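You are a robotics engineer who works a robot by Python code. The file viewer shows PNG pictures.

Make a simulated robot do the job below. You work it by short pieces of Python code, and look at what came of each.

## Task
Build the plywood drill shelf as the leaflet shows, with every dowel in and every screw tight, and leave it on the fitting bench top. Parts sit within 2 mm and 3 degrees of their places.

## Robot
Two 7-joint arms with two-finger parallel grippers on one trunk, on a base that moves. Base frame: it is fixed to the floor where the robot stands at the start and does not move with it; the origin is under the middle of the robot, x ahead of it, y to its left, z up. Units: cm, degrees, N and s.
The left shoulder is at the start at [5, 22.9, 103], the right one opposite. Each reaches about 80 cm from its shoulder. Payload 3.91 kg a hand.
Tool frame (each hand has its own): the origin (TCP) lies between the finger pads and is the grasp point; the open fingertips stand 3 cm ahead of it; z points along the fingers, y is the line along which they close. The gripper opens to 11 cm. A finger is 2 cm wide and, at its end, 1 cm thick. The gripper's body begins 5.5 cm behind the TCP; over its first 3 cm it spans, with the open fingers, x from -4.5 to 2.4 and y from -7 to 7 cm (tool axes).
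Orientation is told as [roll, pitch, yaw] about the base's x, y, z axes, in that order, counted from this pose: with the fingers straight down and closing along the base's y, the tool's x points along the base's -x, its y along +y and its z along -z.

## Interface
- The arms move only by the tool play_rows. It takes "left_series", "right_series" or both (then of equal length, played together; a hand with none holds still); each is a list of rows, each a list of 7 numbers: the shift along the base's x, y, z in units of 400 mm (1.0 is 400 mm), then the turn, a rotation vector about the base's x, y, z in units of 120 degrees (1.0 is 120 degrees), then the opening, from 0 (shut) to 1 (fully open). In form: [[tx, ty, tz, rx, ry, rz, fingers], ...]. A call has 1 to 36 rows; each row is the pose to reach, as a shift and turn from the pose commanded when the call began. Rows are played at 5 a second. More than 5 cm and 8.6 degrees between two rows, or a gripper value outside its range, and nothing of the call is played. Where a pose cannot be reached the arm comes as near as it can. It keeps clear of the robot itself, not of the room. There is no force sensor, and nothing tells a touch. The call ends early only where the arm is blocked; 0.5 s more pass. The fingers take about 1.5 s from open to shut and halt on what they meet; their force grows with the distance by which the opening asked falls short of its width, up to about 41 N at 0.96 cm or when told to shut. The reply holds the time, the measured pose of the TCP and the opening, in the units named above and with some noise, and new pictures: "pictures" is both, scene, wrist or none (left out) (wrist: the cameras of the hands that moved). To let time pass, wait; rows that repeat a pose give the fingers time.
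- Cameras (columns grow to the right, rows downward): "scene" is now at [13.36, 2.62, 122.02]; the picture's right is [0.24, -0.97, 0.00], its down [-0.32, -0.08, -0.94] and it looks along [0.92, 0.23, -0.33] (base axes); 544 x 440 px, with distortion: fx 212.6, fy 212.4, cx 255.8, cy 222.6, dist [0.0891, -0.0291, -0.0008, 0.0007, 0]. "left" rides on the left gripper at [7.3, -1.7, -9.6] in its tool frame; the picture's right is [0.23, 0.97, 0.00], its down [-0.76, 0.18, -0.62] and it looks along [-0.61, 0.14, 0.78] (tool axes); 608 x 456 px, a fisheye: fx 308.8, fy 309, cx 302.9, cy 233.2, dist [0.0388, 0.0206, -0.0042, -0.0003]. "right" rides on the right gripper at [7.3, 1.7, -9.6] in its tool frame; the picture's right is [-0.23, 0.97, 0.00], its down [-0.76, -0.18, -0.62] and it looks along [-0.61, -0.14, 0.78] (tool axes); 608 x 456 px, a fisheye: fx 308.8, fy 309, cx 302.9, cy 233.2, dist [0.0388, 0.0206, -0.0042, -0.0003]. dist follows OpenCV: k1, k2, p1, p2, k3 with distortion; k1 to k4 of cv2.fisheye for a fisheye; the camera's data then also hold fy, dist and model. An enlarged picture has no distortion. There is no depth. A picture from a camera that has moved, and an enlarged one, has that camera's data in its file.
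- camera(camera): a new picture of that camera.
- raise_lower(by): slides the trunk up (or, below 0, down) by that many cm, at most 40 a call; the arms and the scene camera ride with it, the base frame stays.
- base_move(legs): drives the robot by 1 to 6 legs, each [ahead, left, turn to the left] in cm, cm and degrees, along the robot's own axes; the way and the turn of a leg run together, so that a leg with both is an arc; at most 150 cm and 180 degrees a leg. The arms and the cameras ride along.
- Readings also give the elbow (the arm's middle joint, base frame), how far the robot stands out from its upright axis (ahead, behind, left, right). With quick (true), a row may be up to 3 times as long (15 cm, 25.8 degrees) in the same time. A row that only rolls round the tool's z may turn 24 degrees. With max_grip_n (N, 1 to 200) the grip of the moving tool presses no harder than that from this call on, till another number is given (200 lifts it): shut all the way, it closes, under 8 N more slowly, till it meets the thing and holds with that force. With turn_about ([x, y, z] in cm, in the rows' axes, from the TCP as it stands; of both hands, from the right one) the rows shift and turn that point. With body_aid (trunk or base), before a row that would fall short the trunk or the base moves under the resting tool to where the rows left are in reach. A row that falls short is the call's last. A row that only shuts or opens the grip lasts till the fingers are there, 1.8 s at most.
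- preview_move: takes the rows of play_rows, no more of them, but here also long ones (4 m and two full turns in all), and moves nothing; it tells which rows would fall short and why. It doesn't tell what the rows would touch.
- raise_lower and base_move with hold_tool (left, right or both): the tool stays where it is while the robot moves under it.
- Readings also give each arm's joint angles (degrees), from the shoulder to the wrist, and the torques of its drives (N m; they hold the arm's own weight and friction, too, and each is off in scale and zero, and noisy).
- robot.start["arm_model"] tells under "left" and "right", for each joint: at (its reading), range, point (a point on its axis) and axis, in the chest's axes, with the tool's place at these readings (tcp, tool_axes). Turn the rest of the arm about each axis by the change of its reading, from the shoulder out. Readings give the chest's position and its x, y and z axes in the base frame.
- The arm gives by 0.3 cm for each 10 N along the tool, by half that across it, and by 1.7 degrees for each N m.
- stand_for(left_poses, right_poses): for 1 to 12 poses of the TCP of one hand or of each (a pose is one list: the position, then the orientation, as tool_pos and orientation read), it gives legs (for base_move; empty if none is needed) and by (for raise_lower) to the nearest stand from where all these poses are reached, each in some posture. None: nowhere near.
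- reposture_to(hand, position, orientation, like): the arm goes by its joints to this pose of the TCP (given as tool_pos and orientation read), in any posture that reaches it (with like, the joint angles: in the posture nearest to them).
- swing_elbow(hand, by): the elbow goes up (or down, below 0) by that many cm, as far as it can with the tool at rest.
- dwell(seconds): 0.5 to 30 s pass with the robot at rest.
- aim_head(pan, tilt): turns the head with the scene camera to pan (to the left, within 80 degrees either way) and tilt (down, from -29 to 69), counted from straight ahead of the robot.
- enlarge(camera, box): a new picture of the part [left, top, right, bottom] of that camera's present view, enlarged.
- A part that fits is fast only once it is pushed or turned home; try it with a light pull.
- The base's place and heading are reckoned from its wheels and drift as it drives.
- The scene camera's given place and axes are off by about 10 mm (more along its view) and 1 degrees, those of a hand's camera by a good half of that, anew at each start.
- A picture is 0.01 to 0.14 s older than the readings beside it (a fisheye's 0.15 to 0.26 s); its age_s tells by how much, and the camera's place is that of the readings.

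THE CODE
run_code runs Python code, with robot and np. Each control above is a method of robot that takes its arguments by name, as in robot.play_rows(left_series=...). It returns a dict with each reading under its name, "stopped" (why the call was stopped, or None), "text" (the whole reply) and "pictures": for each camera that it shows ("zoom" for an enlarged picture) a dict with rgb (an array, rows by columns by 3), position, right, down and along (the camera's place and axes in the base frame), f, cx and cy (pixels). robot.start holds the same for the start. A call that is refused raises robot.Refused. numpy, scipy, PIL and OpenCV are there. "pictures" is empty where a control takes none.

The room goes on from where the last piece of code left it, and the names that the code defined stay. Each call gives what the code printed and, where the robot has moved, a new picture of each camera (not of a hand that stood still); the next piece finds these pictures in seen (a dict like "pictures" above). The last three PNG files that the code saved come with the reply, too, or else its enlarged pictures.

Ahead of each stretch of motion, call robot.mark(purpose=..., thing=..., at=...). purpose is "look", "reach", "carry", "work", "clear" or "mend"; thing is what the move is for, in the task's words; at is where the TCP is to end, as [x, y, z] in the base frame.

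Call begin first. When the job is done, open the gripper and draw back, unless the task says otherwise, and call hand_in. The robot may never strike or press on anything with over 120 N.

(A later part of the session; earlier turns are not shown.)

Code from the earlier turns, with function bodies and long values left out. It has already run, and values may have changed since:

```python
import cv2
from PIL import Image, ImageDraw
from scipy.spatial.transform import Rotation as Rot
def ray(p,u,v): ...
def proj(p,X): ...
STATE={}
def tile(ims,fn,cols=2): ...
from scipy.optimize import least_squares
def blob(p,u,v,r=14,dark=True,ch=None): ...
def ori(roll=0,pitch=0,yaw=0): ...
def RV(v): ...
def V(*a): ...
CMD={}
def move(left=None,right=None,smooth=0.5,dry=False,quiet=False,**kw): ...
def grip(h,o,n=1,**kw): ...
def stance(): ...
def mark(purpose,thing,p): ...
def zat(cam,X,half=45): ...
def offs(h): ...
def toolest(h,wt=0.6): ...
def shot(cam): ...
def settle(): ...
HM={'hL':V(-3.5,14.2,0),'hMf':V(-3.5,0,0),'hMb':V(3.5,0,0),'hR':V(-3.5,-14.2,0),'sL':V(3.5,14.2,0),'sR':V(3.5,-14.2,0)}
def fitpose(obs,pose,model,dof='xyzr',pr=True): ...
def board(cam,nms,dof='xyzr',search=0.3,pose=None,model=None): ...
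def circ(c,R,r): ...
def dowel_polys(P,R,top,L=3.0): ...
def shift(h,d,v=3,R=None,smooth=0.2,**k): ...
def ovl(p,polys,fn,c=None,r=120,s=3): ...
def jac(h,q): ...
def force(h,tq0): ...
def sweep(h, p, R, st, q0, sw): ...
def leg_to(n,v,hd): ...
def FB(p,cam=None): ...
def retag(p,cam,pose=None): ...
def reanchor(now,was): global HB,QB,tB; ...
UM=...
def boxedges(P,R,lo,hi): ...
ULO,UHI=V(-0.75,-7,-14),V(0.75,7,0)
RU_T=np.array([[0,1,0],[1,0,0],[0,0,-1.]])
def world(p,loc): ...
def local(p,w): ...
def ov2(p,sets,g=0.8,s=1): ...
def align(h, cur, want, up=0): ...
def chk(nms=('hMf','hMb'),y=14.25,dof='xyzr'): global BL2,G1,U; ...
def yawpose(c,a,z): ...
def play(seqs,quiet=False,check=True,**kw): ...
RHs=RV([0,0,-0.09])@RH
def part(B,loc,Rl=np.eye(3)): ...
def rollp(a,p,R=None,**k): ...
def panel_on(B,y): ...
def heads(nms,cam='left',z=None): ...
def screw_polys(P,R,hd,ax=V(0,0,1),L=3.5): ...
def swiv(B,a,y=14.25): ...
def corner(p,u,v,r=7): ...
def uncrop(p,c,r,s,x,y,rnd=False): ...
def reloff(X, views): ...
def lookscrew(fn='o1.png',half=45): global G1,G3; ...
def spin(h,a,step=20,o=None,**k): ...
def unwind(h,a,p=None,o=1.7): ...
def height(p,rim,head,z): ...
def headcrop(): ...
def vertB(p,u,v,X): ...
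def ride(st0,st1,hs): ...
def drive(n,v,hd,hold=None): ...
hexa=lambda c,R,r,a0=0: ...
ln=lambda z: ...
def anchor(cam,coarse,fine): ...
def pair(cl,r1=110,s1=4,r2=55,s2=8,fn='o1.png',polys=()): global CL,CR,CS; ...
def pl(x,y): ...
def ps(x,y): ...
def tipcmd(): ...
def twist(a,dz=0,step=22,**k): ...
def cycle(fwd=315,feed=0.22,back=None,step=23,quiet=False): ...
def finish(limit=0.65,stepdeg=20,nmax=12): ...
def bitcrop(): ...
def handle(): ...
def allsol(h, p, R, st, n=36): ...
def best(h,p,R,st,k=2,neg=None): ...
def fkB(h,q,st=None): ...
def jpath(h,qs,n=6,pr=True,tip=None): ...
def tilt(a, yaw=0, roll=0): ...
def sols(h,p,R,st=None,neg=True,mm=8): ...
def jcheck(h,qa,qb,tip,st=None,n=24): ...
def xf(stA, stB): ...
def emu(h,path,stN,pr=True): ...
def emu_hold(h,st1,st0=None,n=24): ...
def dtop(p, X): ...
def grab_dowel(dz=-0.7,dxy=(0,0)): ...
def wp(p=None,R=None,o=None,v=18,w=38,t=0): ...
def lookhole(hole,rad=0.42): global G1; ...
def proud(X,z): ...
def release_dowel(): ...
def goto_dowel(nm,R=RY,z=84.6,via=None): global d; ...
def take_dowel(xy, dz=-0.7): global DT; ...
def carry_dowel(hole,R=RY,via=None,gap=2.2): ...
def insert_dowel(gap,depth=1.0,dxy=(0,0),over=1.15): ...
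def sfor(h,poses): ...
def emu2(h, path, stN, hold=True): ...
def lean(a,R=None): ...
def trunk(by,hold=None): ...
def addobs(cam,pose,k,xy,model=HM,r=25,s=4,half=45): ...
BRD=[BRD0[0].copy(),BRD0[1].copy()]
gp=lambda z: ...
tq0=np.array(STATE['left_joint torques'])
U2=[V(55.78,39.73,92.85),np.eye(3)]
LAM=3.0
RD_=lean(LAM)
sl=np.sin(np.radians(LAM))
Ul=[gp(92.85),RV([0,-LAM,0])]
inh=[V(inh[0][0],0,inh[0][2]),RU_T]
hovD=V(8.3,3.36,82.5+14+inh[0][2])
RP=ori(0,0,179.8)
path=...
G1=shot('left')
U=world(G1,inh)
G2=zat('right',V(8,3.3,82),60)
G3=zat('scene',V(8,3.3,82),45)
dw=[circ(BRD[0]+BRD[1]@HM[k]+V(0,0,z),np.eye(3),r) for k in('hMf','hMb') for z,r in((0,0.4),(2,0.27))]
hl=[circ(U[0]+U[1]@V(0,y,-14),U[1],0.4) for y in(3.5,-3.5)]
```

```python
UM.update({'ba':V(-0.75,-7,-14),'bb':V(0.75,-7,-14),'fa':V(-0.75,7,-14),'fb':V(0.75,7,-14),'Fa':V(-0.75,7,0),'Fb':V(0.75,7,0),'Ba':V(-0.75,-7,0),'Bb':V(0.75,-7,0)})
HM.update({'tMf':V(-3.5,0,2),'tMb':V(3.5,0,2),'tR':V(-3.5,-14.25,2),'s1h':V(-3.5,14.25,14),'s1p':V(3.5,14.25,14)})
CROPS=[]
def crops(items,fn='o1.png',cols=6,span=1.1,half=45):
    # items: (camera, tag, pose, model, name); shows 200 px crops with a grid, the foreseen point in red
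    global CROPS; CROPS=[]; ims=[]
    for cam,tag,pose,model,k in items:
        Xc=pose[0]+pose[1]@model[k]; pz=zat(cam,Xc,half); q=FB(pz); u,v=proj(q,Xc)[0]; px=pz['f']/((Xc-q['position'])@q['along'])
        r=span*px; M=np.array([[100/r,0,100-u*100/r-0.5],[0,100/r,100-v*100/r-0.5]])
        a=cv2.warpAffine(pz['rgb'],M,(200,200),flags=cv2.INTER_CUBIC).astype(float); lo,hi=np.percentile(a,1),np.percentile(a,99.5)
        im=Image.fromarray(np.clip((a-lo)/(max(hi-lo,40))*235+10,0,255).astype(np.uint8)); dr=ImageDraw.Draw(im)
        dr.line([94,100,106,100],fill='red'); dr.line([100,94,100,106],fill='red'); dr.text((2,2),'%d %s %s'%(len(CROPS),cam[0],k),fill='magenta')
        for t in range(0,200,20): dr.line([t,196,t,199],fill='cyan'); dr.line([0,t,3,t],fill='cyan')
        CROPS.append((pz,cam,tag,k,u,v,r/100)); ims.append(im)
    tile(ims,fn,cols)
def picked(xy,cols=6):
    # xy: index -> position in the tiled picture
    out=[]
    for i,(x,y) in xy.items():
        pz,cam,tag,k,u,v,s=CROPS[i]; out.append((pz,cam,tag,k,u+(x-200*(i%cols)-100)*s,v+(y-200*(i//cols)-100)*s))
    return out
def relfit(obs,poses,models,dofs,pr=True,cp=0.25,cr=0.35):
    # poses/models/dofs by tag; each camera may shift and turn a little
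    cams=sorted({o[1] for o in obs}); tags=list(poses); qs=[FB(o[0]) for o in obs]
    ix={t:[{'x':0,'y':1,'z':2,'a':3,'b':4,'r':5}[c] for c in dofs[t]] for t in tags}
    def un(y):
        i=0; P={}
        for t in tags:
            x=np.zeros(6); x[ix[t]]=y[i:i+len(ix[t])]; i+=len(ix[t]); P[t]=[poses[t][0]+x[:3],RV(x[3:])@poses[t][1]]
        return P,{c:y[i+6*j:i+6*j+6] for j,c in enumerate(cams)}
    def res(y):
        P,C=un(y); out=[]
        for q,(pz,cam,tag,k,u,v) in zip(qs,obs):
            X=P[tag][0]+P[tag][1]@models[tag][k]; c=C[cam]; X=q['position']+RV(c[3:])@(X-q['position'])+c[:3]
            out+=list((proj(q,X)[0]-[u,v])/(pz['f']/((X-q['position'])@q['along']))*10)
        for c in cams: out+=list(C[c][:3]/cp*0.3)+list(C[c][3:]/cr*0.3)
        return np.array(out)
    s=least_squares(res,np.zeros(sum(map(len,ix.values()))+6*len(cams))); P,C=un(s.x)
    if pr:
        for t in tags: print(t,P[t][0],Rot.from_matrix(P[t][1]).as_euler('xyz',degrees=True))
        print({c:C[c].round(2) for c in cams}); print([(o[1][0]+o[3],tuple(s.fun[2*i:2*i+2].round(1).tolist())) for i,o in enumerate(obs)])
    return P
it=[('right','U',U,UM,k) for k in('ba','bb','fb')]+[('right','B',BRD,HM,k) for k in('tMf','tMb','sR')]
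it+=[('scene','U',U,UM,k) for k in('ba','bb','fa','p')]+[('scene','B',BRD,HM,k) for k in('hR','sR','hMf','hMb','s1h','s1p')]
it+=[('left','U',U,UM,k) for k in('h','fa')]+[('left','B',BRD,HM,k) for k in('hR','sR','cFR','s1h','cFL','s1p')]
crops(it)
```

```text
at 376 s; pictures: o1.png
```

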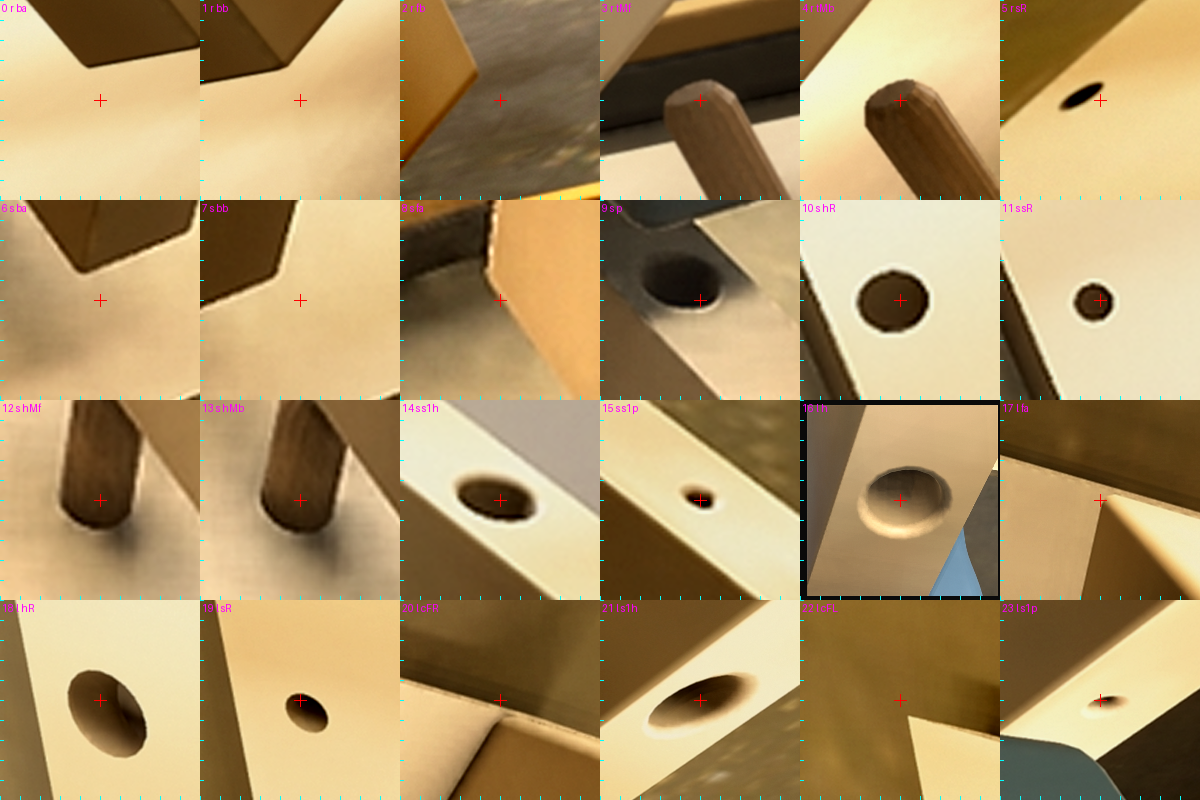

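```python
ob=picked({0:(88,69),1:(286,67),2:(480,73),3:(695,93),4:(893,94),5:(1082,96),6:(82,275),7:(277,276),8:(485,270),9:(683,281),10:(893,301),11:(1093,302),12:(97,501),13:(298,503),14:(496,498),15:(699,498),16:(904,502),17:(1106,494),18:(107,714),19:(307,713),20:(503,716),21:(700,704),22:(908,716),23:(1104,705)})
PP=relfit(ob,{'U':U,'B':BRD},{'U':UM,'B':HM},{'U':'xyzabr','B':'xyr'})
Wn=panel_on(PP['B'],0)
for y in(3.5,-3.5): print('hole minus dowel top',PP['U'][0]+PP['U'][1]@V(0,y,-14)-(Wn[0]+Wn[1]@V(0,y,-12)))
print(Rot.from_matrix(PP['U'][1]@Wn[1].T).as_rotvec(degrees=True)); print('in hand',local(G1,PP['U']))
```

```text
U [ 8.43  3.46 96.67] [ -0.1   -0.2  -90.42]
B [ 8.32  3.34 79.41] [  0.     0.   179.92]
{'left': array([-0.04, -0.09, -0.  ,  0.05,  0.22, -0.14]), 'right': array([ 0.11, -0.03,  0.06,  0.21,  0.15,  0.22]), 'scene': array([-0.06,  0.12,  0.04,  0.02, -0.07, -0.07])}
[('rba', (-0.1, -0.1)), ('rbb', (0.1, 0.1)), ('rfb', (0.3, -0.3)), ('rtMf', (-0.4, 0.3)), ('rtMb', (0.1, -0.1)), ('rsR', (0.1, 0.0)), ('sba', (-0.1, 0.3)), ('sbb', (0.5, 0.2)), ('sfa', (-0.2, 0.3)), ('sp', (-0.2, -0.2)), ('shR', (0.1, -0.1)), ('ssR', (0.2, -0.0)), ('shMf', (-0.2, -0.2)), ('shMb', (-0.2, -0.3)), ('ss1h', (0.2, -0.0)), ('ss1p', (-0.1, 0.1)), ('lh', (0.0, 0.3)), ('lfa', (0.0, -0.4)), ('lhR', (0.2, 0.0)), ('lsR', (-0.0, 0.0)), ('lcFR', (-0.5, -0.3)), ('ls1h', (0.1, 0.2)), ('lcFL', (0.2, -0.0)), ('ls1p', (0.0, 0.2))]
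hole minus dowel top [0.09 0.06 1.25]
hole minus dowel top [0.09 0.1  1.27]
[-0.2   0.1  -0.34]
in hand [array([ 0.09, -0.1 , -4.04]), array([[-0.,  1., -0.],
       [ 1.,  0., -0.],
       [-0., -0., -1.]])]
at 376 s; pictures: none, as the robot has not moved
```

```python
inh=local(G1,PP['U']); BRD=PP['B']
tq0=np.array(STATE['left_joint torques']); c=CMD['left'][0].copy(); z0=toolest('left')[0][2]
mark('work','divider',c-V(0,0,4.7))
RP=RV([0.1,0,0.3])@RP
move(left=[wp(c+V(-0.09,-0.08,-0.9),RP,v=3),wp(c+V(-0.09,-0.08,-2.0),v=1.5)],smooth=0.2,quiet=True); settle()
def state(h='left'):
    F,M=force(h,tq0); a,b,a2,b2=offs(h); z=CMD[h][0][2]+(a[2]+a2[2])/2
    print('F',F.round(1),'M',M.round(2),'hand down %.2f'%(z0-z),'off',((a+a2)/2).round(2),b.round(1),'w',STATE[h+'_width']); return F
state()
G2=zat('right',V(8,3.3,81),60); Image.fromarray(G2['rgb']).save('o1.png')
```

```text
F [-0.6  0.2 -6.7] M [-0.27 -0.04  0.11] hand down 1.58 off [0.   0.13 0.38] [-0.2  0.1 -0.1] w 1.47
at 378 s; pictures: scene, right, left, o1.png
```

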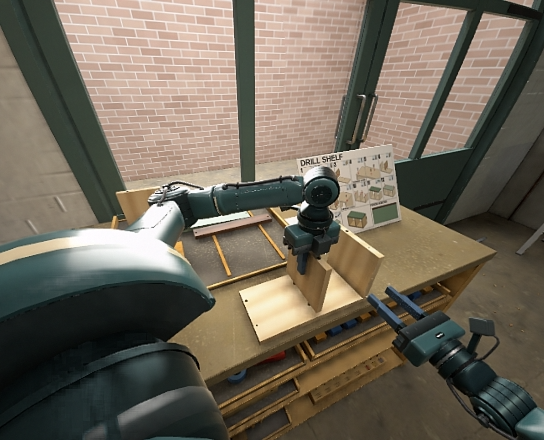

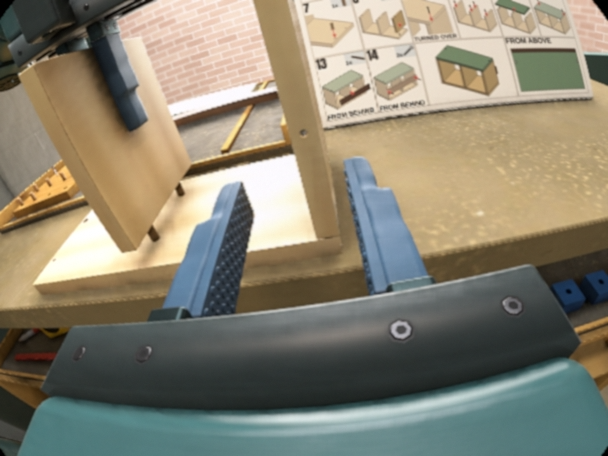

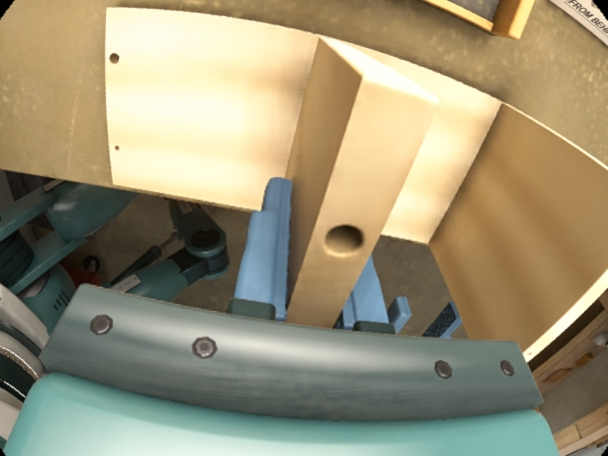

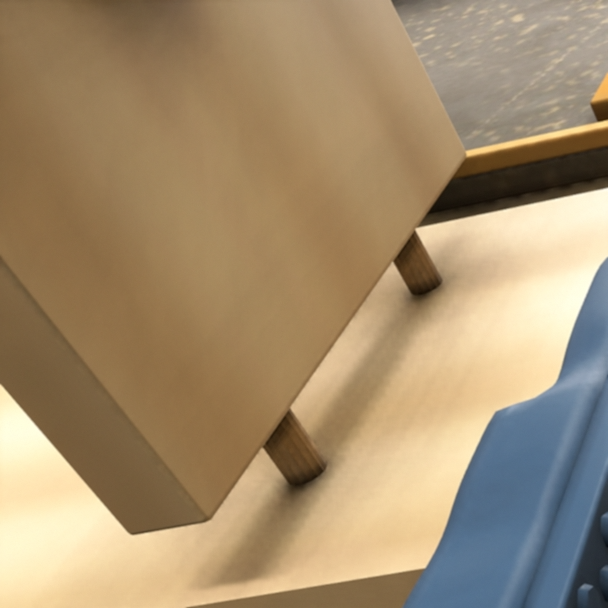

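```python
shift('left',[0,0,-2.6],v=2.2,quiet=True); F=state()
if F[2]>-45:
    shift('left',[0,0,-2.0],v=2.2,quiet=True); settle(); F=state()
G2=zat('right',V(8,3.3,80),60); G1=shot('left'); tile([G2,G1],'o1.png')
```

```text
F [ -2.5  -3.3 -34.4] M [-0.86 -0.08  0.18] hand down 2.83 off [0.05 0.1  1.73] [-0.2  0.  -0.1] w 1.47
F [ -1.8  -4.  -48.5] M [-1.64  0.15  0.07] hand down 3.99 off [0.07 0.08 2.57] [-0.2 -0.1 -0.1] w 1.46
at 382 s; pictures: scene, right, left, o1.png
```

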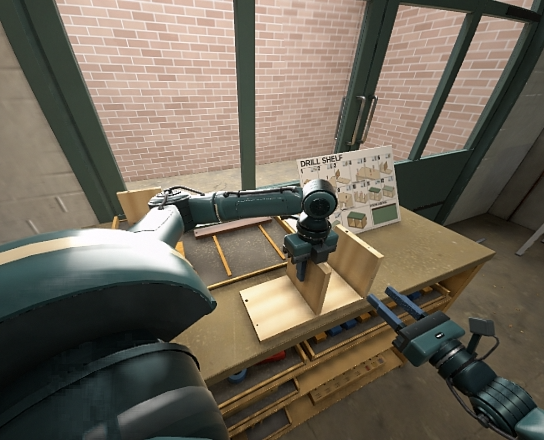

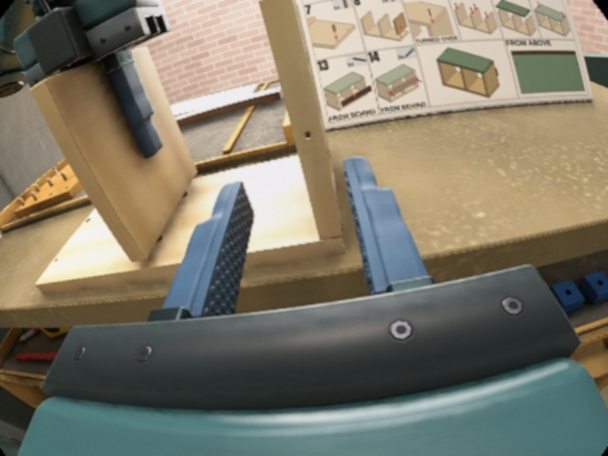

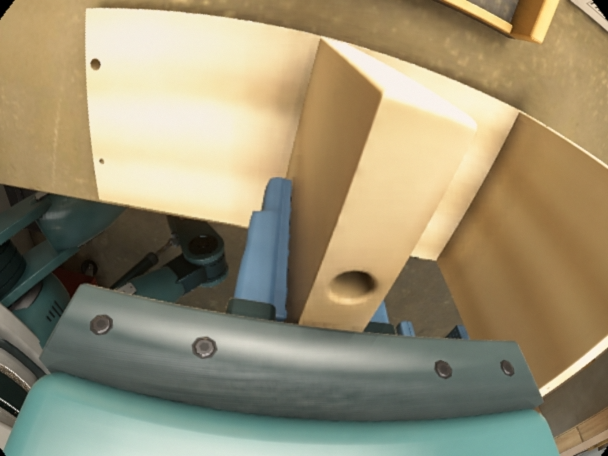

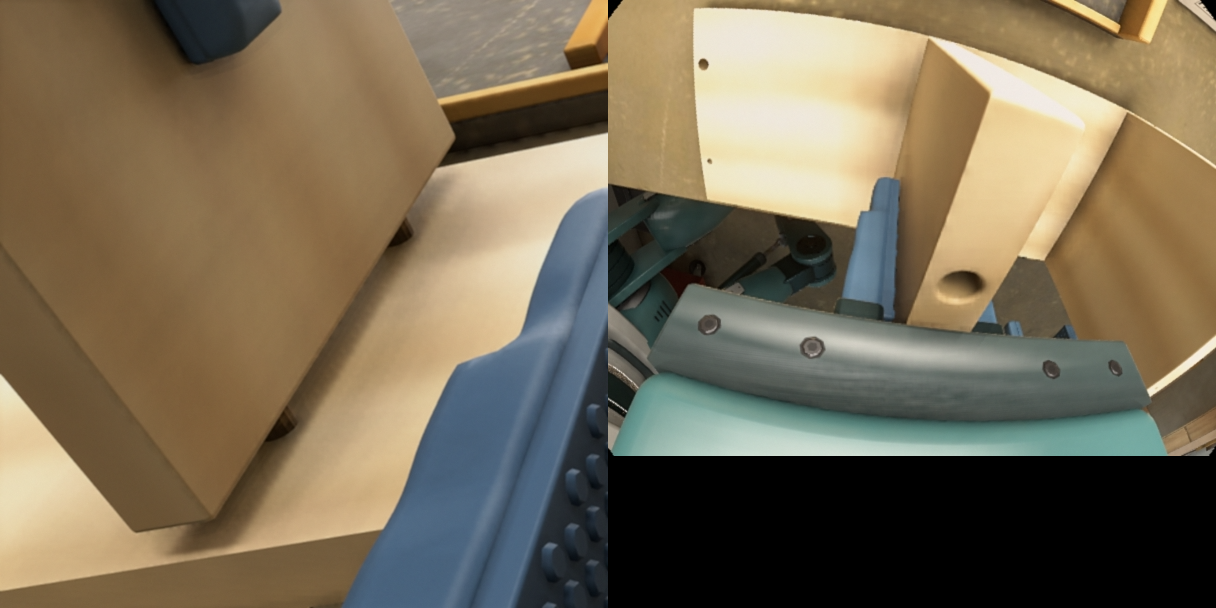

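```python
shift('left',[0,0,-2.0],v=2.0,quiet=True); settle(); F=state()
G2=zat('right',V(3,3.3,80),35); G3=zat('scene',V(8,4,79.4),45); tile([G2,G3],'o1.png')
```

```text
STOPPED stopped in row 4 (left hand): the arm was blocked; the commanded pose is now the measured one
stopped in row 4 (left hand): the arm was blocked; the commanded pose is now the measured one
left cmd [ 8.47  2.96 88.51] [   0.1    0.  -179.8] | off [0. 0. 0.] [ 0.15  0.04 -0.06] [0. 0. 0.] [ 0.01  0.02 -0.04] | w 1.46 
   q [61.6, 59.9, -59.6, 111.9, 79.0, -99.9, -58.4] tq [9.91, 1.47, 4.3, 1.36, 0.25, 0.08, 0.11] elbow [ 22.  29. 103.]
Traceback (most recent call last):
  File "code150", line 1, in <module>
    shift('left',[0,0,-2.0],v=2.0,quiet=True); settle(); F=state()
    ~~~~~^^^^^^^^^^^^^^^^^^^^^^^^^^^^^^^^^^^^
  File "code39", line 4, in shift
    return move(**{h:[wp(CMD[h][0]+np.array(d,float),R,v=v)]},smooth=smooth,**k)
  File "code22", line 70, in move
    return prev(s) if dry else play(s,quiet=quiet,**kw)
                               ~~~~^^^^^^^^^^^^^^^^^^^^
  File "code62", line 18, in play
    report(hs); raise RuntimeError('stopped')
                ^^^^^^^^^^^^^^^^^^^^^^^^^^^^^
RuntimeError: stopped
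at 383 s; pictures: scene, right, left
```

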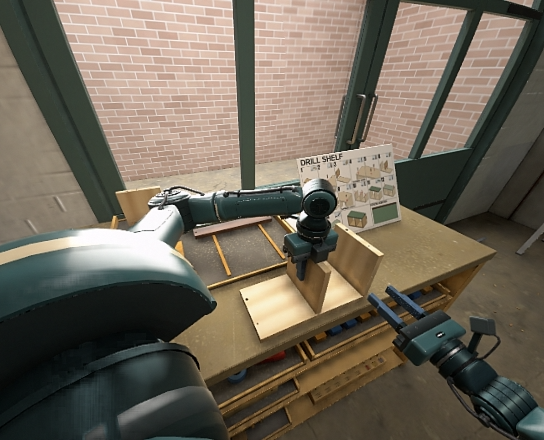

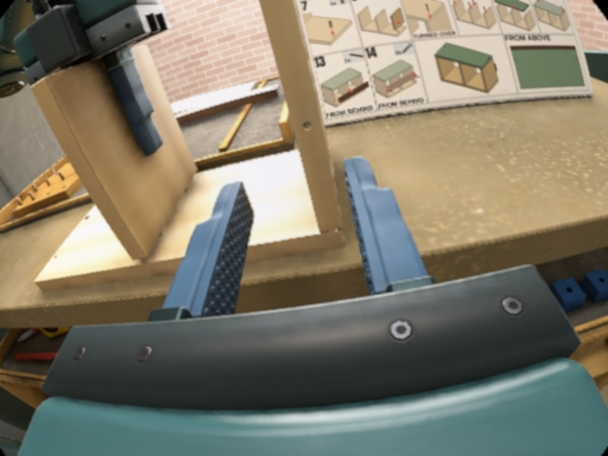

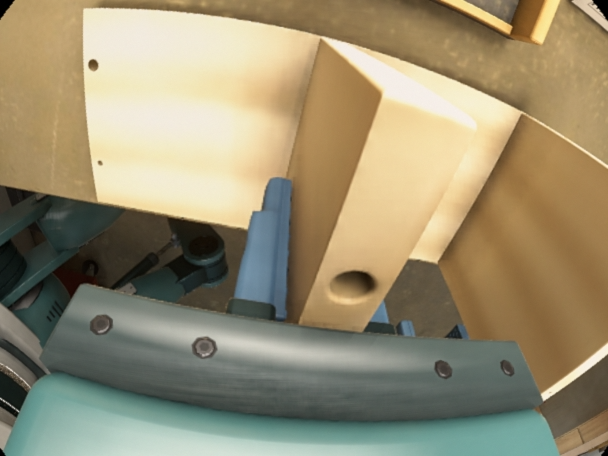

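```python
settle()
U=panel_on(BRD,0)
it=[('right','U',U,UM,k) for k in('ba','bb','fb')]+[('right','B',BRD,HM,k) for k in('sR','cBL','cBR')]
it+=[('scene','U',U,UM,k) for k in('ba','bb','fa')]+[('scene','B',BRD,HM,k) for k in('hR','sR','s1p')]
crops(it,'o2.png')
G2=zat('right',V(3,3.3,80),35); G3=zat('scene',V(8,4,79.4),45); tile([G2,G3],'o1.png'); print(stance(),offs('right'))
```

```text
[-30.29  35.69 109.9  -74.13] (array([0.13, 0.12, 0.06]), array([-0.04, -0.03,  0.04]), array([-0.02,  0.07,  0.18]), array([-0.01,  0.09,  0.06]))
at 384 s; pictures: scene, right, o2.png, o1.png
```

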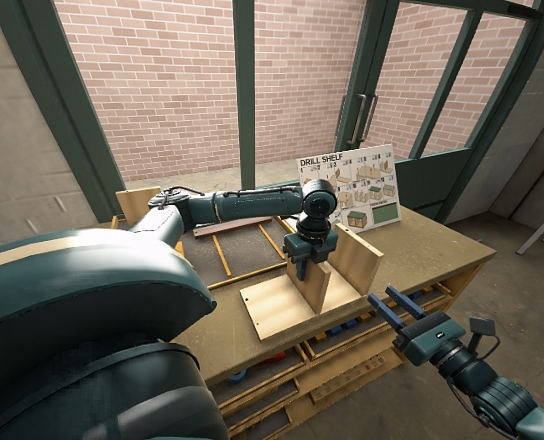

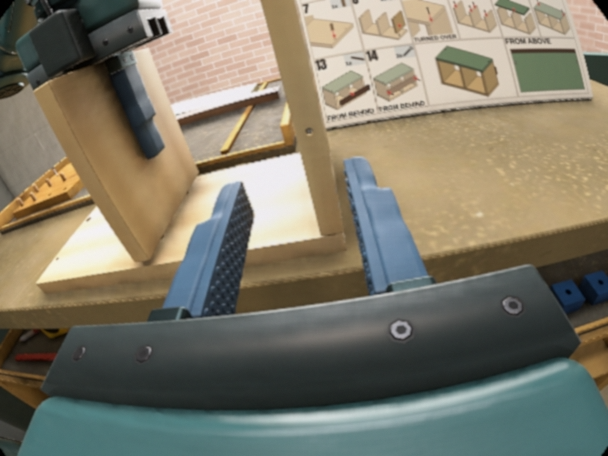

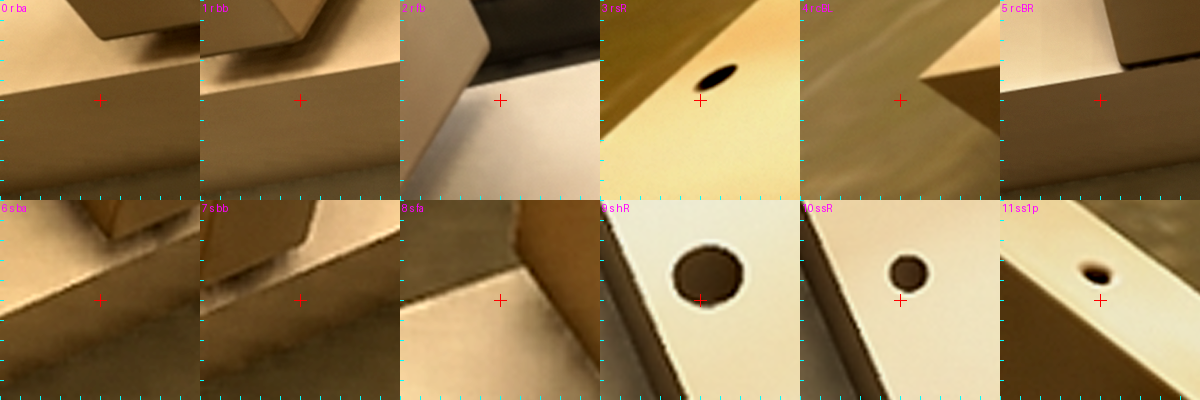

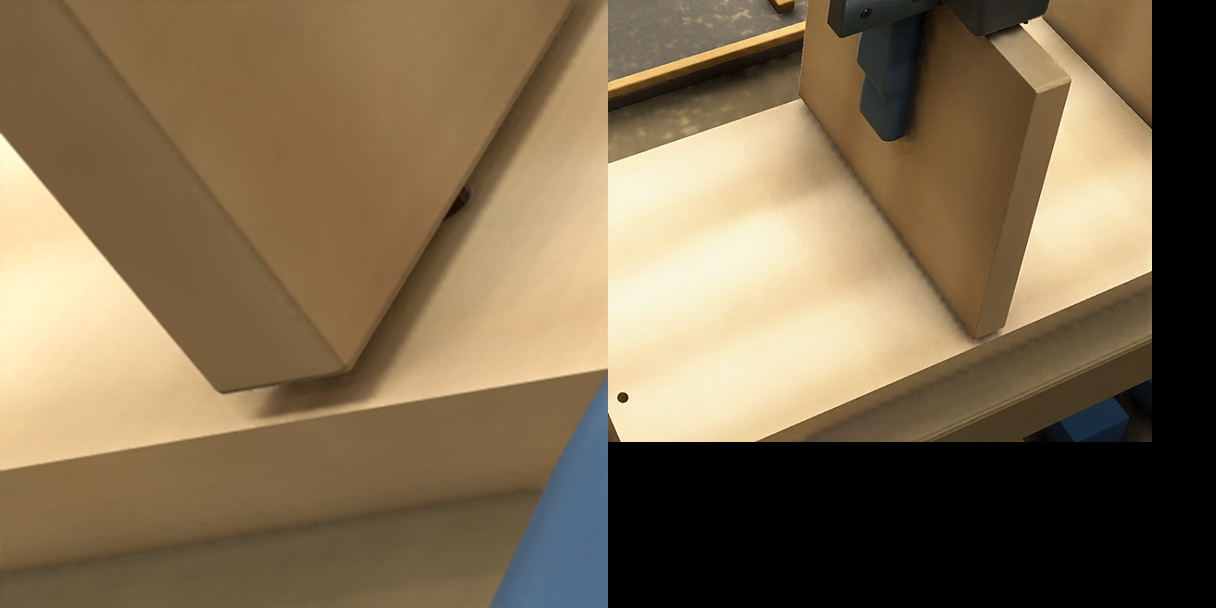

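```python
ob=picked({0:(104,41),1:(303,39),2:(491,47),3:(716,78),4:(919,77),5:(1122,69),6:(110,238),7:(309,242),8:(515,247),9:(708,276),10:(909,274),11:(1097,273)})
PP=relfit(ob,{'U':U,'B':BRD},{'U':UM,'B':HM},{'U':'xyzr','B':'xyr'}); BRD=PP['B']; Ud=PP['U']
yawU=Rot.from_matrix(Ud[1]).as_euler('xyz',degrees=True)[2]+90; RR_=RV([0,0,yawU])@RHs
gR=Ud[0]+Ud[1]@V(0,-4.8,0); gR[2]=83.6; print(gR,yawU)
mark('reach','divider',gR)
move(right=[wp(V(-4.2,-3,84.5),RR_,o=4.5,v=18),wp(V(-3.2,gR[1],83.7),v=14),wp(gR,v=9)]); settle()
G2=shot('right'); ov2(G2,[(boxedges(*Ud,ULO,UHI),'red')]).save('o1.png'); print(local(G2,Ud)[0])
```

```text
U [ 8.84  3.16 93.92] [  0.     0.   -89.81]
B [ 8.84  3.15 79.41] [   0.      0.   -179.69]
{'right': array([-0.01, -0.18, -0.02,  0.4 ,  0.21,  0.39]), 'scene': array([ 0.01,  0.18,  0.15, -0.05,  0.19, -0.33])}
[('rba', (-0.1, -0.1)), ('rbb', (0.1, 0.0)), ('rfb', (0.3, -0.3)), ('rsR', (0.1, 0.2)), ('rcBL', (-0.1, 0.1)), ('rcBR', (-0.3, 0.1)), ('sba', (0.1, 0.6)), ('sbb', (0.2, 0.1)), ('sfa', (-0.5, -0.3)), ('shR', (0.3, -0.1)), ('ssR', (0.1, -0.2)), ('ss1p', (-0.2, -0.0))]
[ 4.04  3.14 83.6 ] 0.18783882429761434
right cmd [ 4.04  3.14 83.6 ] [179.9  90.    0. ] | off [0.11 0.16 0.1 ] [0.16 0.16 0.  ] [ 0.08 -0.26  0.03] [ 0.11 -0.17  0.18] | w 4.46 
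   q [44.1, 2.9, -83.4, 79.1, -121.0, -5.6, -14.5] tq [12.12, -2.15, 6.31, 5.47, 0.07, -0.94, 0.05] elbow [-44.   4.  88.]
[10.29  0.07  4.77]
at 387 s; pictures: scene, right, o1.png
```

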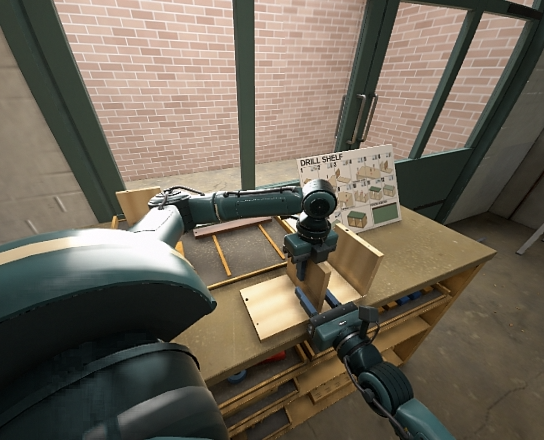

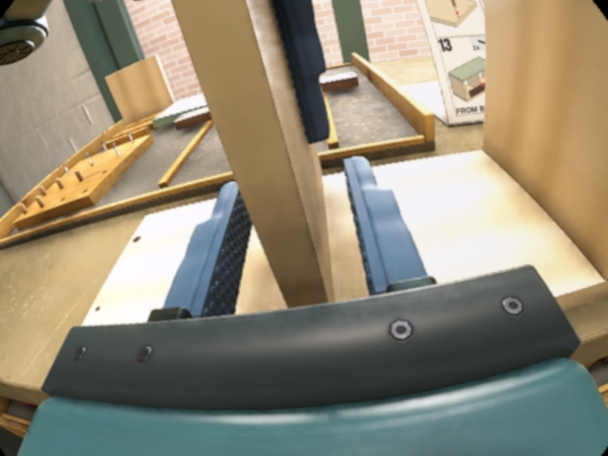

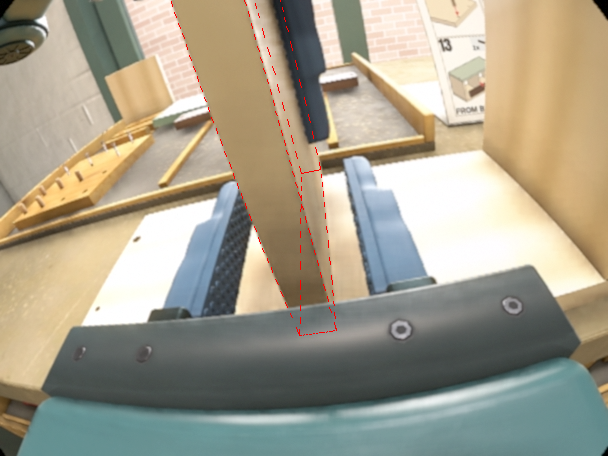

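```python
grip('right',0,max_grip_n=200,quiet=True); settle()
tqL=np.array(STATE['left_joint torques']); tqR=np.array(STATE['right_joint torques']); zL=toolest('left')[0][2]; zR=toolest('right')[0][2]
mark('work','divider',CMD['left'][0]-V(0,0,0.5))
def st2():
    for h,tq,z_ in(('left',tqL,zL),('right',tqR,zR)):
        F,M=force(h,tq); a,b,a2,b2=offs(h); print(h,'F',F.round(1),'M',M.round(2),'down %.2f'%(z_-CMD[h][0][2]-(a[2]+a2[2])/2),'off',((a+a2)/2).round(2),b.round(1),'w',STATE[h+'_width'])
move(left=[wp(CMD['left'][0]-V(0,0,3.1),v=2.2)],right=[wp(CMD['right'][0]-V(0,0,1.7),v=2.2)],smooth=0.2,quiet=True); settle(); st2()
G3=zat('scene',V(10,4,79.4),40); G2=zat('right',V(15,2.4,79.6),40); tile([G3,G2],'o1.png')
```

```text
STOPPED stopped in row 8 (left hand): the arm was blocked; the commanded pose is now the measured one
stopped in row 8 (left hand): the arm was blocked; the commanded pose is now the measured one
left cmd [ 8.65  2.94 88.17] [   0.     0.4 -179.9] | off [0. 0. 0.] [ 0.06 -0.09 -0.02] [0. 0. 0.] [-0.07 -0.06  0.  ] | w 1.46 
   q [61.2, 59.6, -59.6, 111.4, 78.2, -99.8, -58.8] tq [8.99, 2.47, 3.6, 1.37, -0.18, -0.02, 0.24] elbow [ 22.  29. 102.]
right cmd [ 4.31  2.97 83.28] [172.8  89.4  -7.1] | off [0. 0. 0.] [ 0.   -0.11  0.03] [0. 0. 0.] [0.02 0.08 0.03] | w 1.47 
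   q [45.7, 2.6, -85.5, 77.6, -120.5, -7.9, -13.3] tq [11.02, -1.16, 4.51, 4.05, 0.14, -0.01, 0.06] elbow [-44.   3.  88.]
Traceback (most recent call last):
  File "code153", line 7, in <module>
    move(left=[wp(CMD['left'][0]-V(0,0,3.1),v=2.2)],right=[wp(CMD['right'][0]-V(0,0,1.7),v=2.2)],smooth=0.2,quiet=True); settle(); st2()
    ~~~~^^^^^^^^^^^^^^^^^^^^^^^^^^^^^^^^^^^^^^^^^^^^^^^^^^^^^^^^^^^^^^^^^^^^^^^^^^^^^^^^^^^^^^^^^^^^^^^^^^^^^^^^^^^^^^^
  File "code22", line 70, in move
    return prev(s) if dry else play(s,quiet=quiet,**kw)
                               ~~~~^^^^^^^^^^^^^^^^^^^^
  File "code62", line 18, in play
    report(hs); raise RuntimeError('stopped')
                ^^^^^^^^^^^^^^^^^^^^^^^^^^^^^
RuntimeError: stopped
at 391 s; pictures: scene, right, left
```

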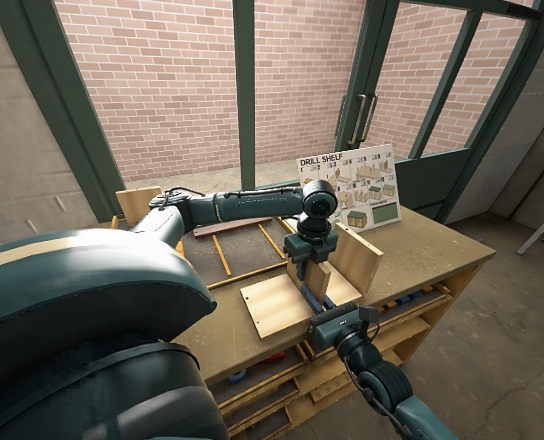

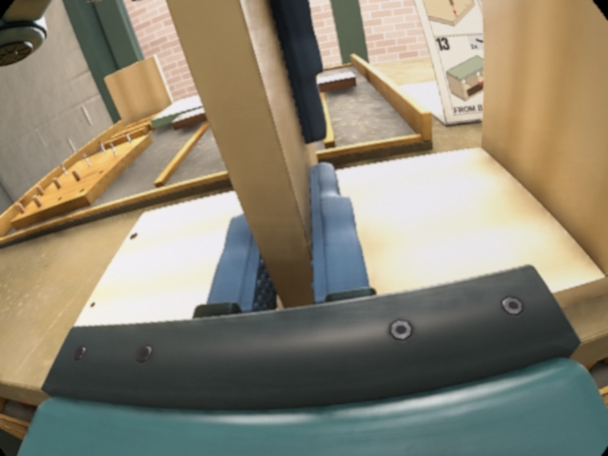

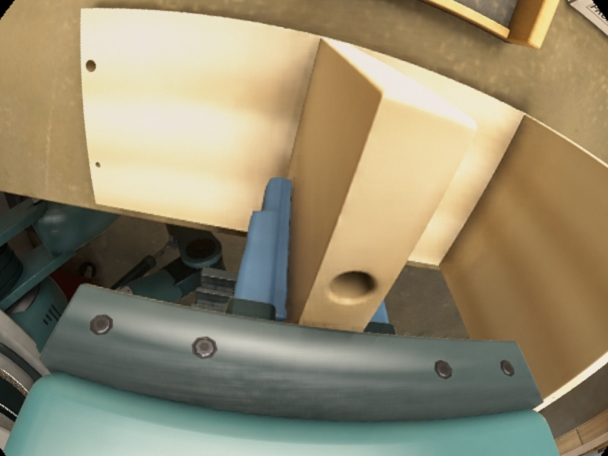

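```python
settle()
BRD[0]=BRD[0]+V(0.2,-0.05,0); U=panel_on(BRD,0)
it=[('scene','U',U,UM,k) for k in('fa','Ba','Bb')]+[('scene','B',BRD,HM,k) for k in('hR','sR','s1p','s1h','cFL','cBL')]
it+=[('left','U',U,UM,k) for k in('h','fa')]+[('left','B',BRD,HM,k) for k in('hR','sR','cFR','cFL')]
crops(it,'o2.png')
G3=zat('scene',U[0]+U[1]@UM['fa'],18); G4=zat('scene',U[0]+U[1]@UM['ba'],18); G2=zat('right',V(15.9,2.3,79.6),30); tile([G3,G4],'o1.png'); Image.fromarray(G2['rgb']).save('o3.png'); print(toolest('left'))
```

```text
(array([ 8.66,  2.91, 88.16]), array([[ 1.  ,  0.  ,  0.01],
       [ 0.  , -1.  , -0.  ],
       [ 0.01,  0.  , -1.  ]]))
at 391 s; pictures: scene, o2.png, o1.png, o3.png
```

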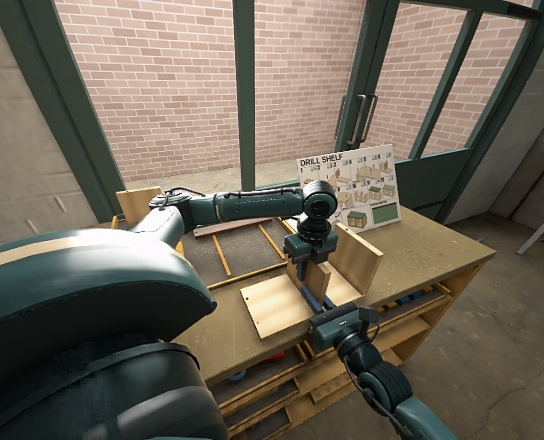

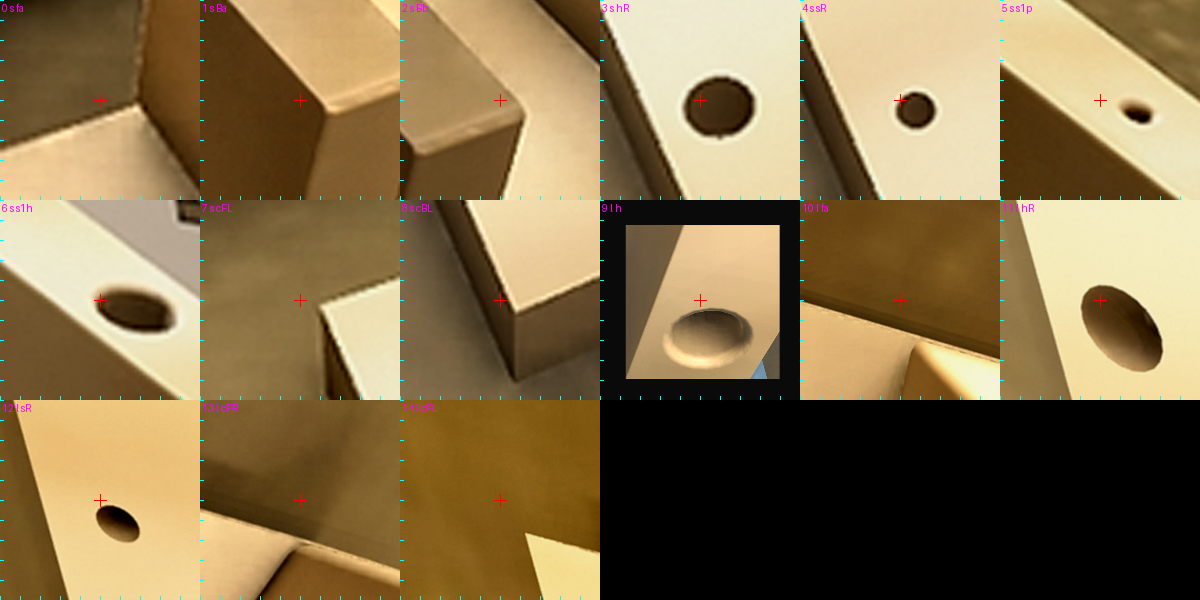

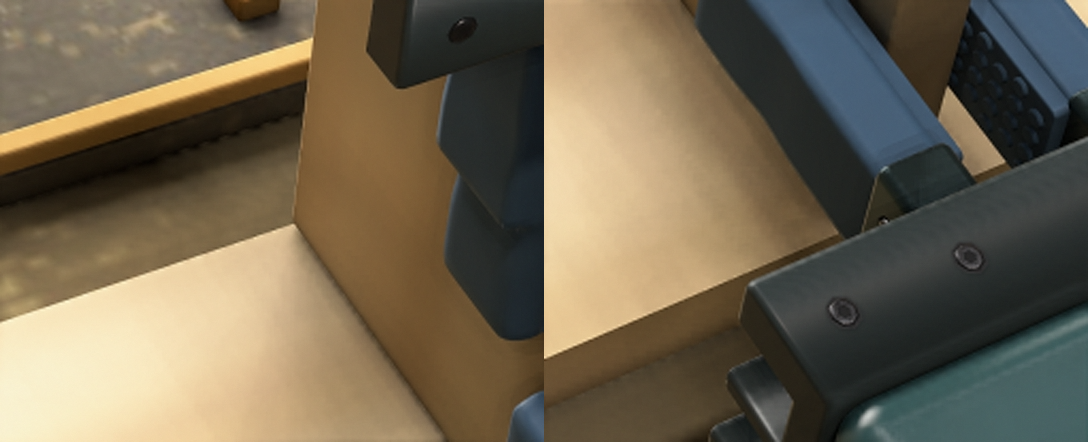

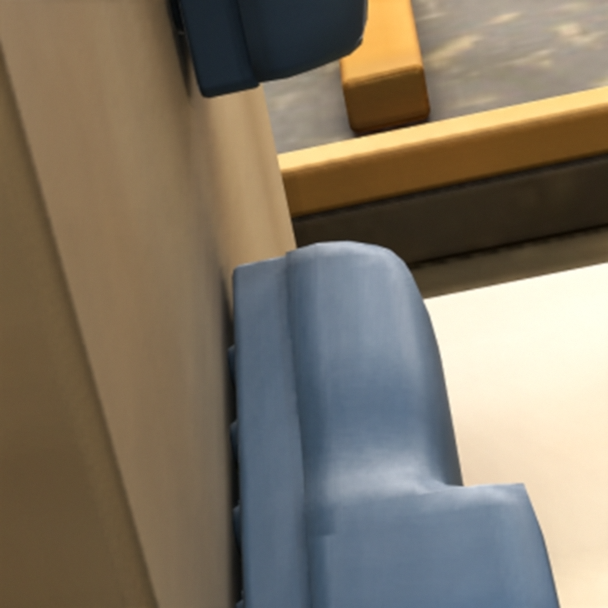

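```python
ob=picked({0:(138,103),1:(326,111),2:(526,114),3:(719,107),4:(916,110),5:(1137,113),6:(136,310),7:(321,306),8:(516,313),9:(708,339),10:(914,343),11:(1122,328),12:(118,524),13:(300,545),14:(525,533)})
PP=relfit(ob,{'U':U,'B':BRD},{'U':UM,'B':HM},{'U':'xyzbr','B':'xyr'}); BRD=PP['B']; Ud=PP['U']; print(Ud[0]-panel_on(BRD,0)[0], local(shot('left'),Ud)[0])
```

```text
U [ 8.67  3.01 93.52] [  0.08   0.   -90.47]
B [ 8.74  3.02 79.41] [  0.     0.   179.95]
{'left': array([-0.  , -0.03,  0.09, -0.18, -0.02,  0.05]), 'scene': array([ 0.  ,  0.03,  0.02, -0.1 , -0.01, -0.01])}
[('sfa', (-0.3, 0.0)), ('sBa', (-0.1, 0.1)), ('sBb', (0.1, -0.1)), ('shR', (0.1, 0.1)), ('ssR', (0.1, 0.1)), ('ss1p', (-0.0, 0.0)), ('ss1h', (0.1, -0.0)), ('scFL', (0.0, 0.0)), ('scBL', (-0.1, -0.1)), ('lh', (-0.1, 0.0)), ('lfa', (0.3, 0.1)), ('lhR', (-0.0, 0.1)), ('lsR', (-0.1, -0.1)), ('lcFR', (-0.1, -0.2)), ('lcFL', (0.0, -0.0))]
[-0.07 -0.01  0.11] [ 0.05 -0.09 -5.36]
at 391 s; pictures: none, as the robot has not moved
```

```python
tqL=np.array(STATE['left_joint torques']); tqR=np.array(STATE['right_joint torques']); zL=toolest('left')[0][2]; zR=toolest('right')[0][2]
cL=CMD['left'][0].copy(); cR=CMD['right'][0].copy()
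move(left=[wp(cL-V(0,0,2.45),v=2.4)],right=[wp(cR-V(0,0,2.1),v=2.4)],smooth=0.2,quiet=True); settle(); st2()
U=panel_on(BRD,0)
it=[('scene','U',U,UM,k) for k in('fa','Ba','Bb')]+[('scene','B',BRD,HM,k) for k in('hR','sR','s1p','s1h','cFL','cBL')]
it+=[('left','U',U,UM,k) for k in('h','fa')]+[('left','B',BRD,HM,k) for k in('hR','sR','cFR','cFL')]
crops(it,'o2.png')
```

```text
left F [ -4.9  -1.  -43.1] M [-1.42  0.01  0.08] down 0.12 off [ 0.02 -0.07  2.33] [-0.3 -0.   0. ] w 1.46
right F [  7.    2.9 -28.2] M [-0.22  0.5  -0.59] down 0.31 off [0.01 0.01 1.8 ] [-0.3 -1.9  0. ] w 1.46
at 393 s; pictures: scene, o2.png
```

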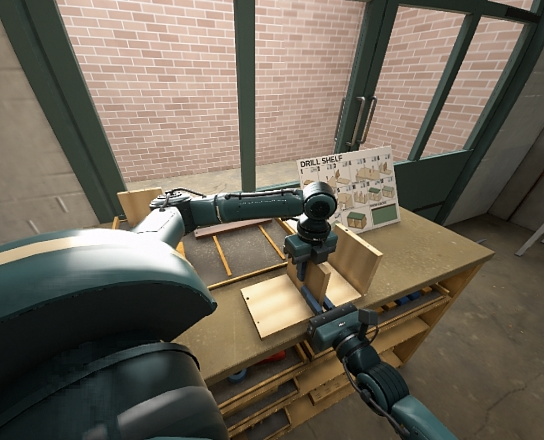

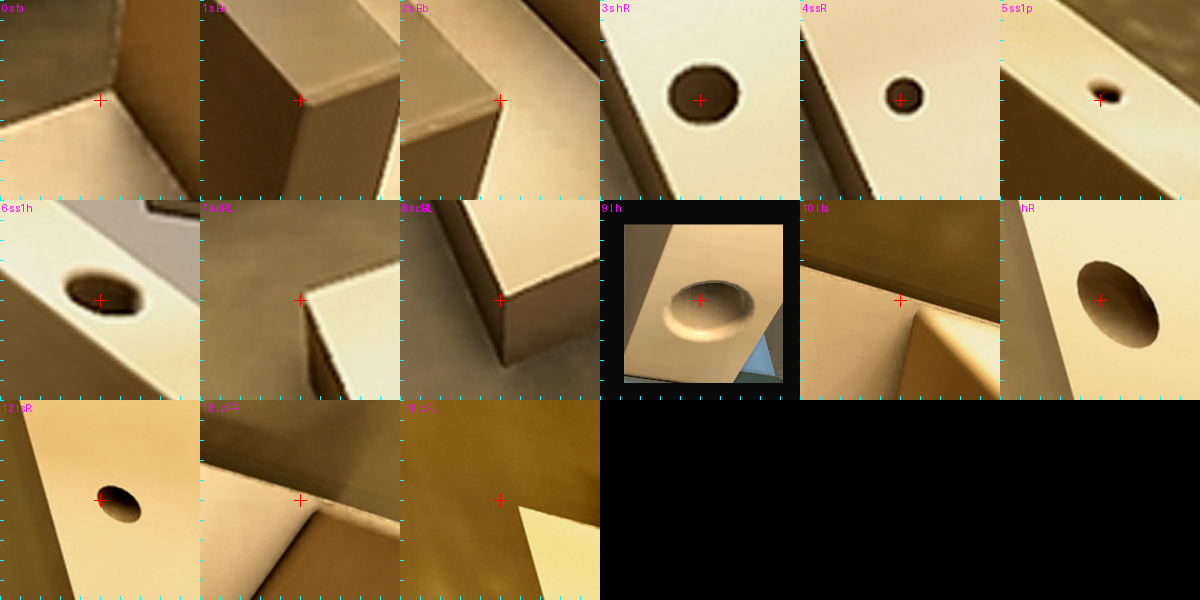

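```python
ob=picked({0:(113,91),1:(303,103),2:(503,104),3:(703,95),4:(905,96),5:(1105,93),6:(104,294),7:(305,293),8:(506,298),9:(709,311),10:(916,311),11:(1118,304),12:(119,504),13:(318,508),14:(519,506)})
PP=relfit(ob,{'U':U,'B':BRD},{'U':UM,'B':HM},{'U':'xyzbr','B':'xyr'}); Ud=PP['U']; print(Ud[0]-panel_on(PP['B'],0)[0], local(shot('left'),Ud)[0])
```

```text
U [ 8.61  2.99 93.43] [  0.12   0.   -90.66]
B [ 8.69  2.97 79.41] [  0.     0.   179.96]
{'left': array([ 0.04, -0.04,  0.03, -0.24,  0.  , -0.02]), 'scene': array([-0.04,  0.04, -0.02, -0.07, -0.1 ,  0.03])}
[('sfa', (-0.2, 0.1)), ('sBa', (-0.1, -0.0)), ('sBb', (0.1, -0.0)), ('shR', (0.2, 0.0)), ('ssR', (0.0, -0.0)), ('ss1p', (0.0, 0.1)), ('ss1h', (0.1, -0.1)), ('scFL', (-0.1, 0.2)), ('scBL', (-0.1, -0.2)), ('lh', (-0.0, 0.1)), ('lfa', (0.2, 0.1)), ('lhR', (0.0, 0.1)), ('lsR', (-0.2, -0.1)), ('lcFR', (-0.1, -0.1)), ('lcFL', (0.0, 0.1))]
[-0.08  0.02  0.02] [-0.02 -0.09 -5.39]
at 393 s; pictures: none, as the robot has not moved
```

```python
def relz():
    p=zat('left',PP['B'][0]+PP['B'][1]@HM['sR'],45); q=FB(p); u,v=proj(q,PP['B'][0]+PP['B'][1]@HM['sR'])[0]; a,b=blob(p,u,v,40)
    o,d=ray(q,a,b); P,R=p['tool']; return R.T@d/np.linalg.norm(d)
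r0=relz()
move(left=[wp(CMD['left'][0]-V(0,0,0.22),v=1)],right=[wp(CMD['right'][0]-V(0,0,0.35),v=1)],smooth=0.2,quiet=True); settle(); st2()
r1=relz(); print(r0*100,r1*100,'down',14.25*(abs(r0[2]/r0[1])-abs(r1[2]/r1[1]))*(14.25-1.7)/14.25)
```

```text
STOPPED stopped in row 3 (left hand): the arm was blocked; the commanded pose is now the measured one
stopped in row 3 (left hand): the arm was blocked; the commanded pose is now the measured one
left cmd [ 8.89  2.73 88.  ] [  0.    0.2 180. ] | off [0. 0. 0.] [ 0.01 -0.11  0.03] [0. 0. 0.] [-0.1   0.03  0.11] | w 1.48 
   q [61.0, 59.4, -59.3, 110.5, 78.1, -99.8, -59.6] tq [8.33, 2.81, 3.37, 0.62, -0.21, -0.08, -0.01] elbow [ 22.  29. 102.]
right cmd [ 4.54  2.82 82.78] [177.8  87.8  -2.2] | off [0. 0. 0.] [ 0.08 -0.27 -0.02] [0. 0. 0.] [ 0.01  0.06 -0.09] | w 1.46 
   q [47.7, 1.7, -89.1, 74.6, -120.4, -13.1, -10.6] tq [11.41, -2.2, 5.84, 4.24, 0.06, -0.44, -0.05] elbow [-44.   3.  89.]
Traceback (most recent call last):
  File "code158", line 5, in <module>
    move(left=[wp(CMD['left'][0]-V(0,0,0.22),v=1)],right=[wp(CMD['right'][0]-V(0,0,0.35),v=1)],smooth=0.2,quiet=True); settle(); st2()
    ~~~~^^^^^^^^^^^^^^^^^^^^^^^^^^^^^^^^^^^^^^^^^^^^^^^^^^^^^^^^^^^^^^^^^^^^^^^^^^^^^^^^^^^^^^^^^^^^^^^^^^^^^^^^^^^^^
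  File "code22", line 70, in move
    return prev(s) if dry else play(s,quiet=quiet,**kw)
                               ~~~~^^^^^^^^^^^^^^^^^^^^
  File "code62", line 18, in play
    report(hs); raise RuntimeError('stopped')
                ^^^^^^^^^^^^^^^^^^^^^^^^^^^^^
RuntimeError: stopped
at 394 s; pictures: scene, right, left, 1834_zoom.png
```

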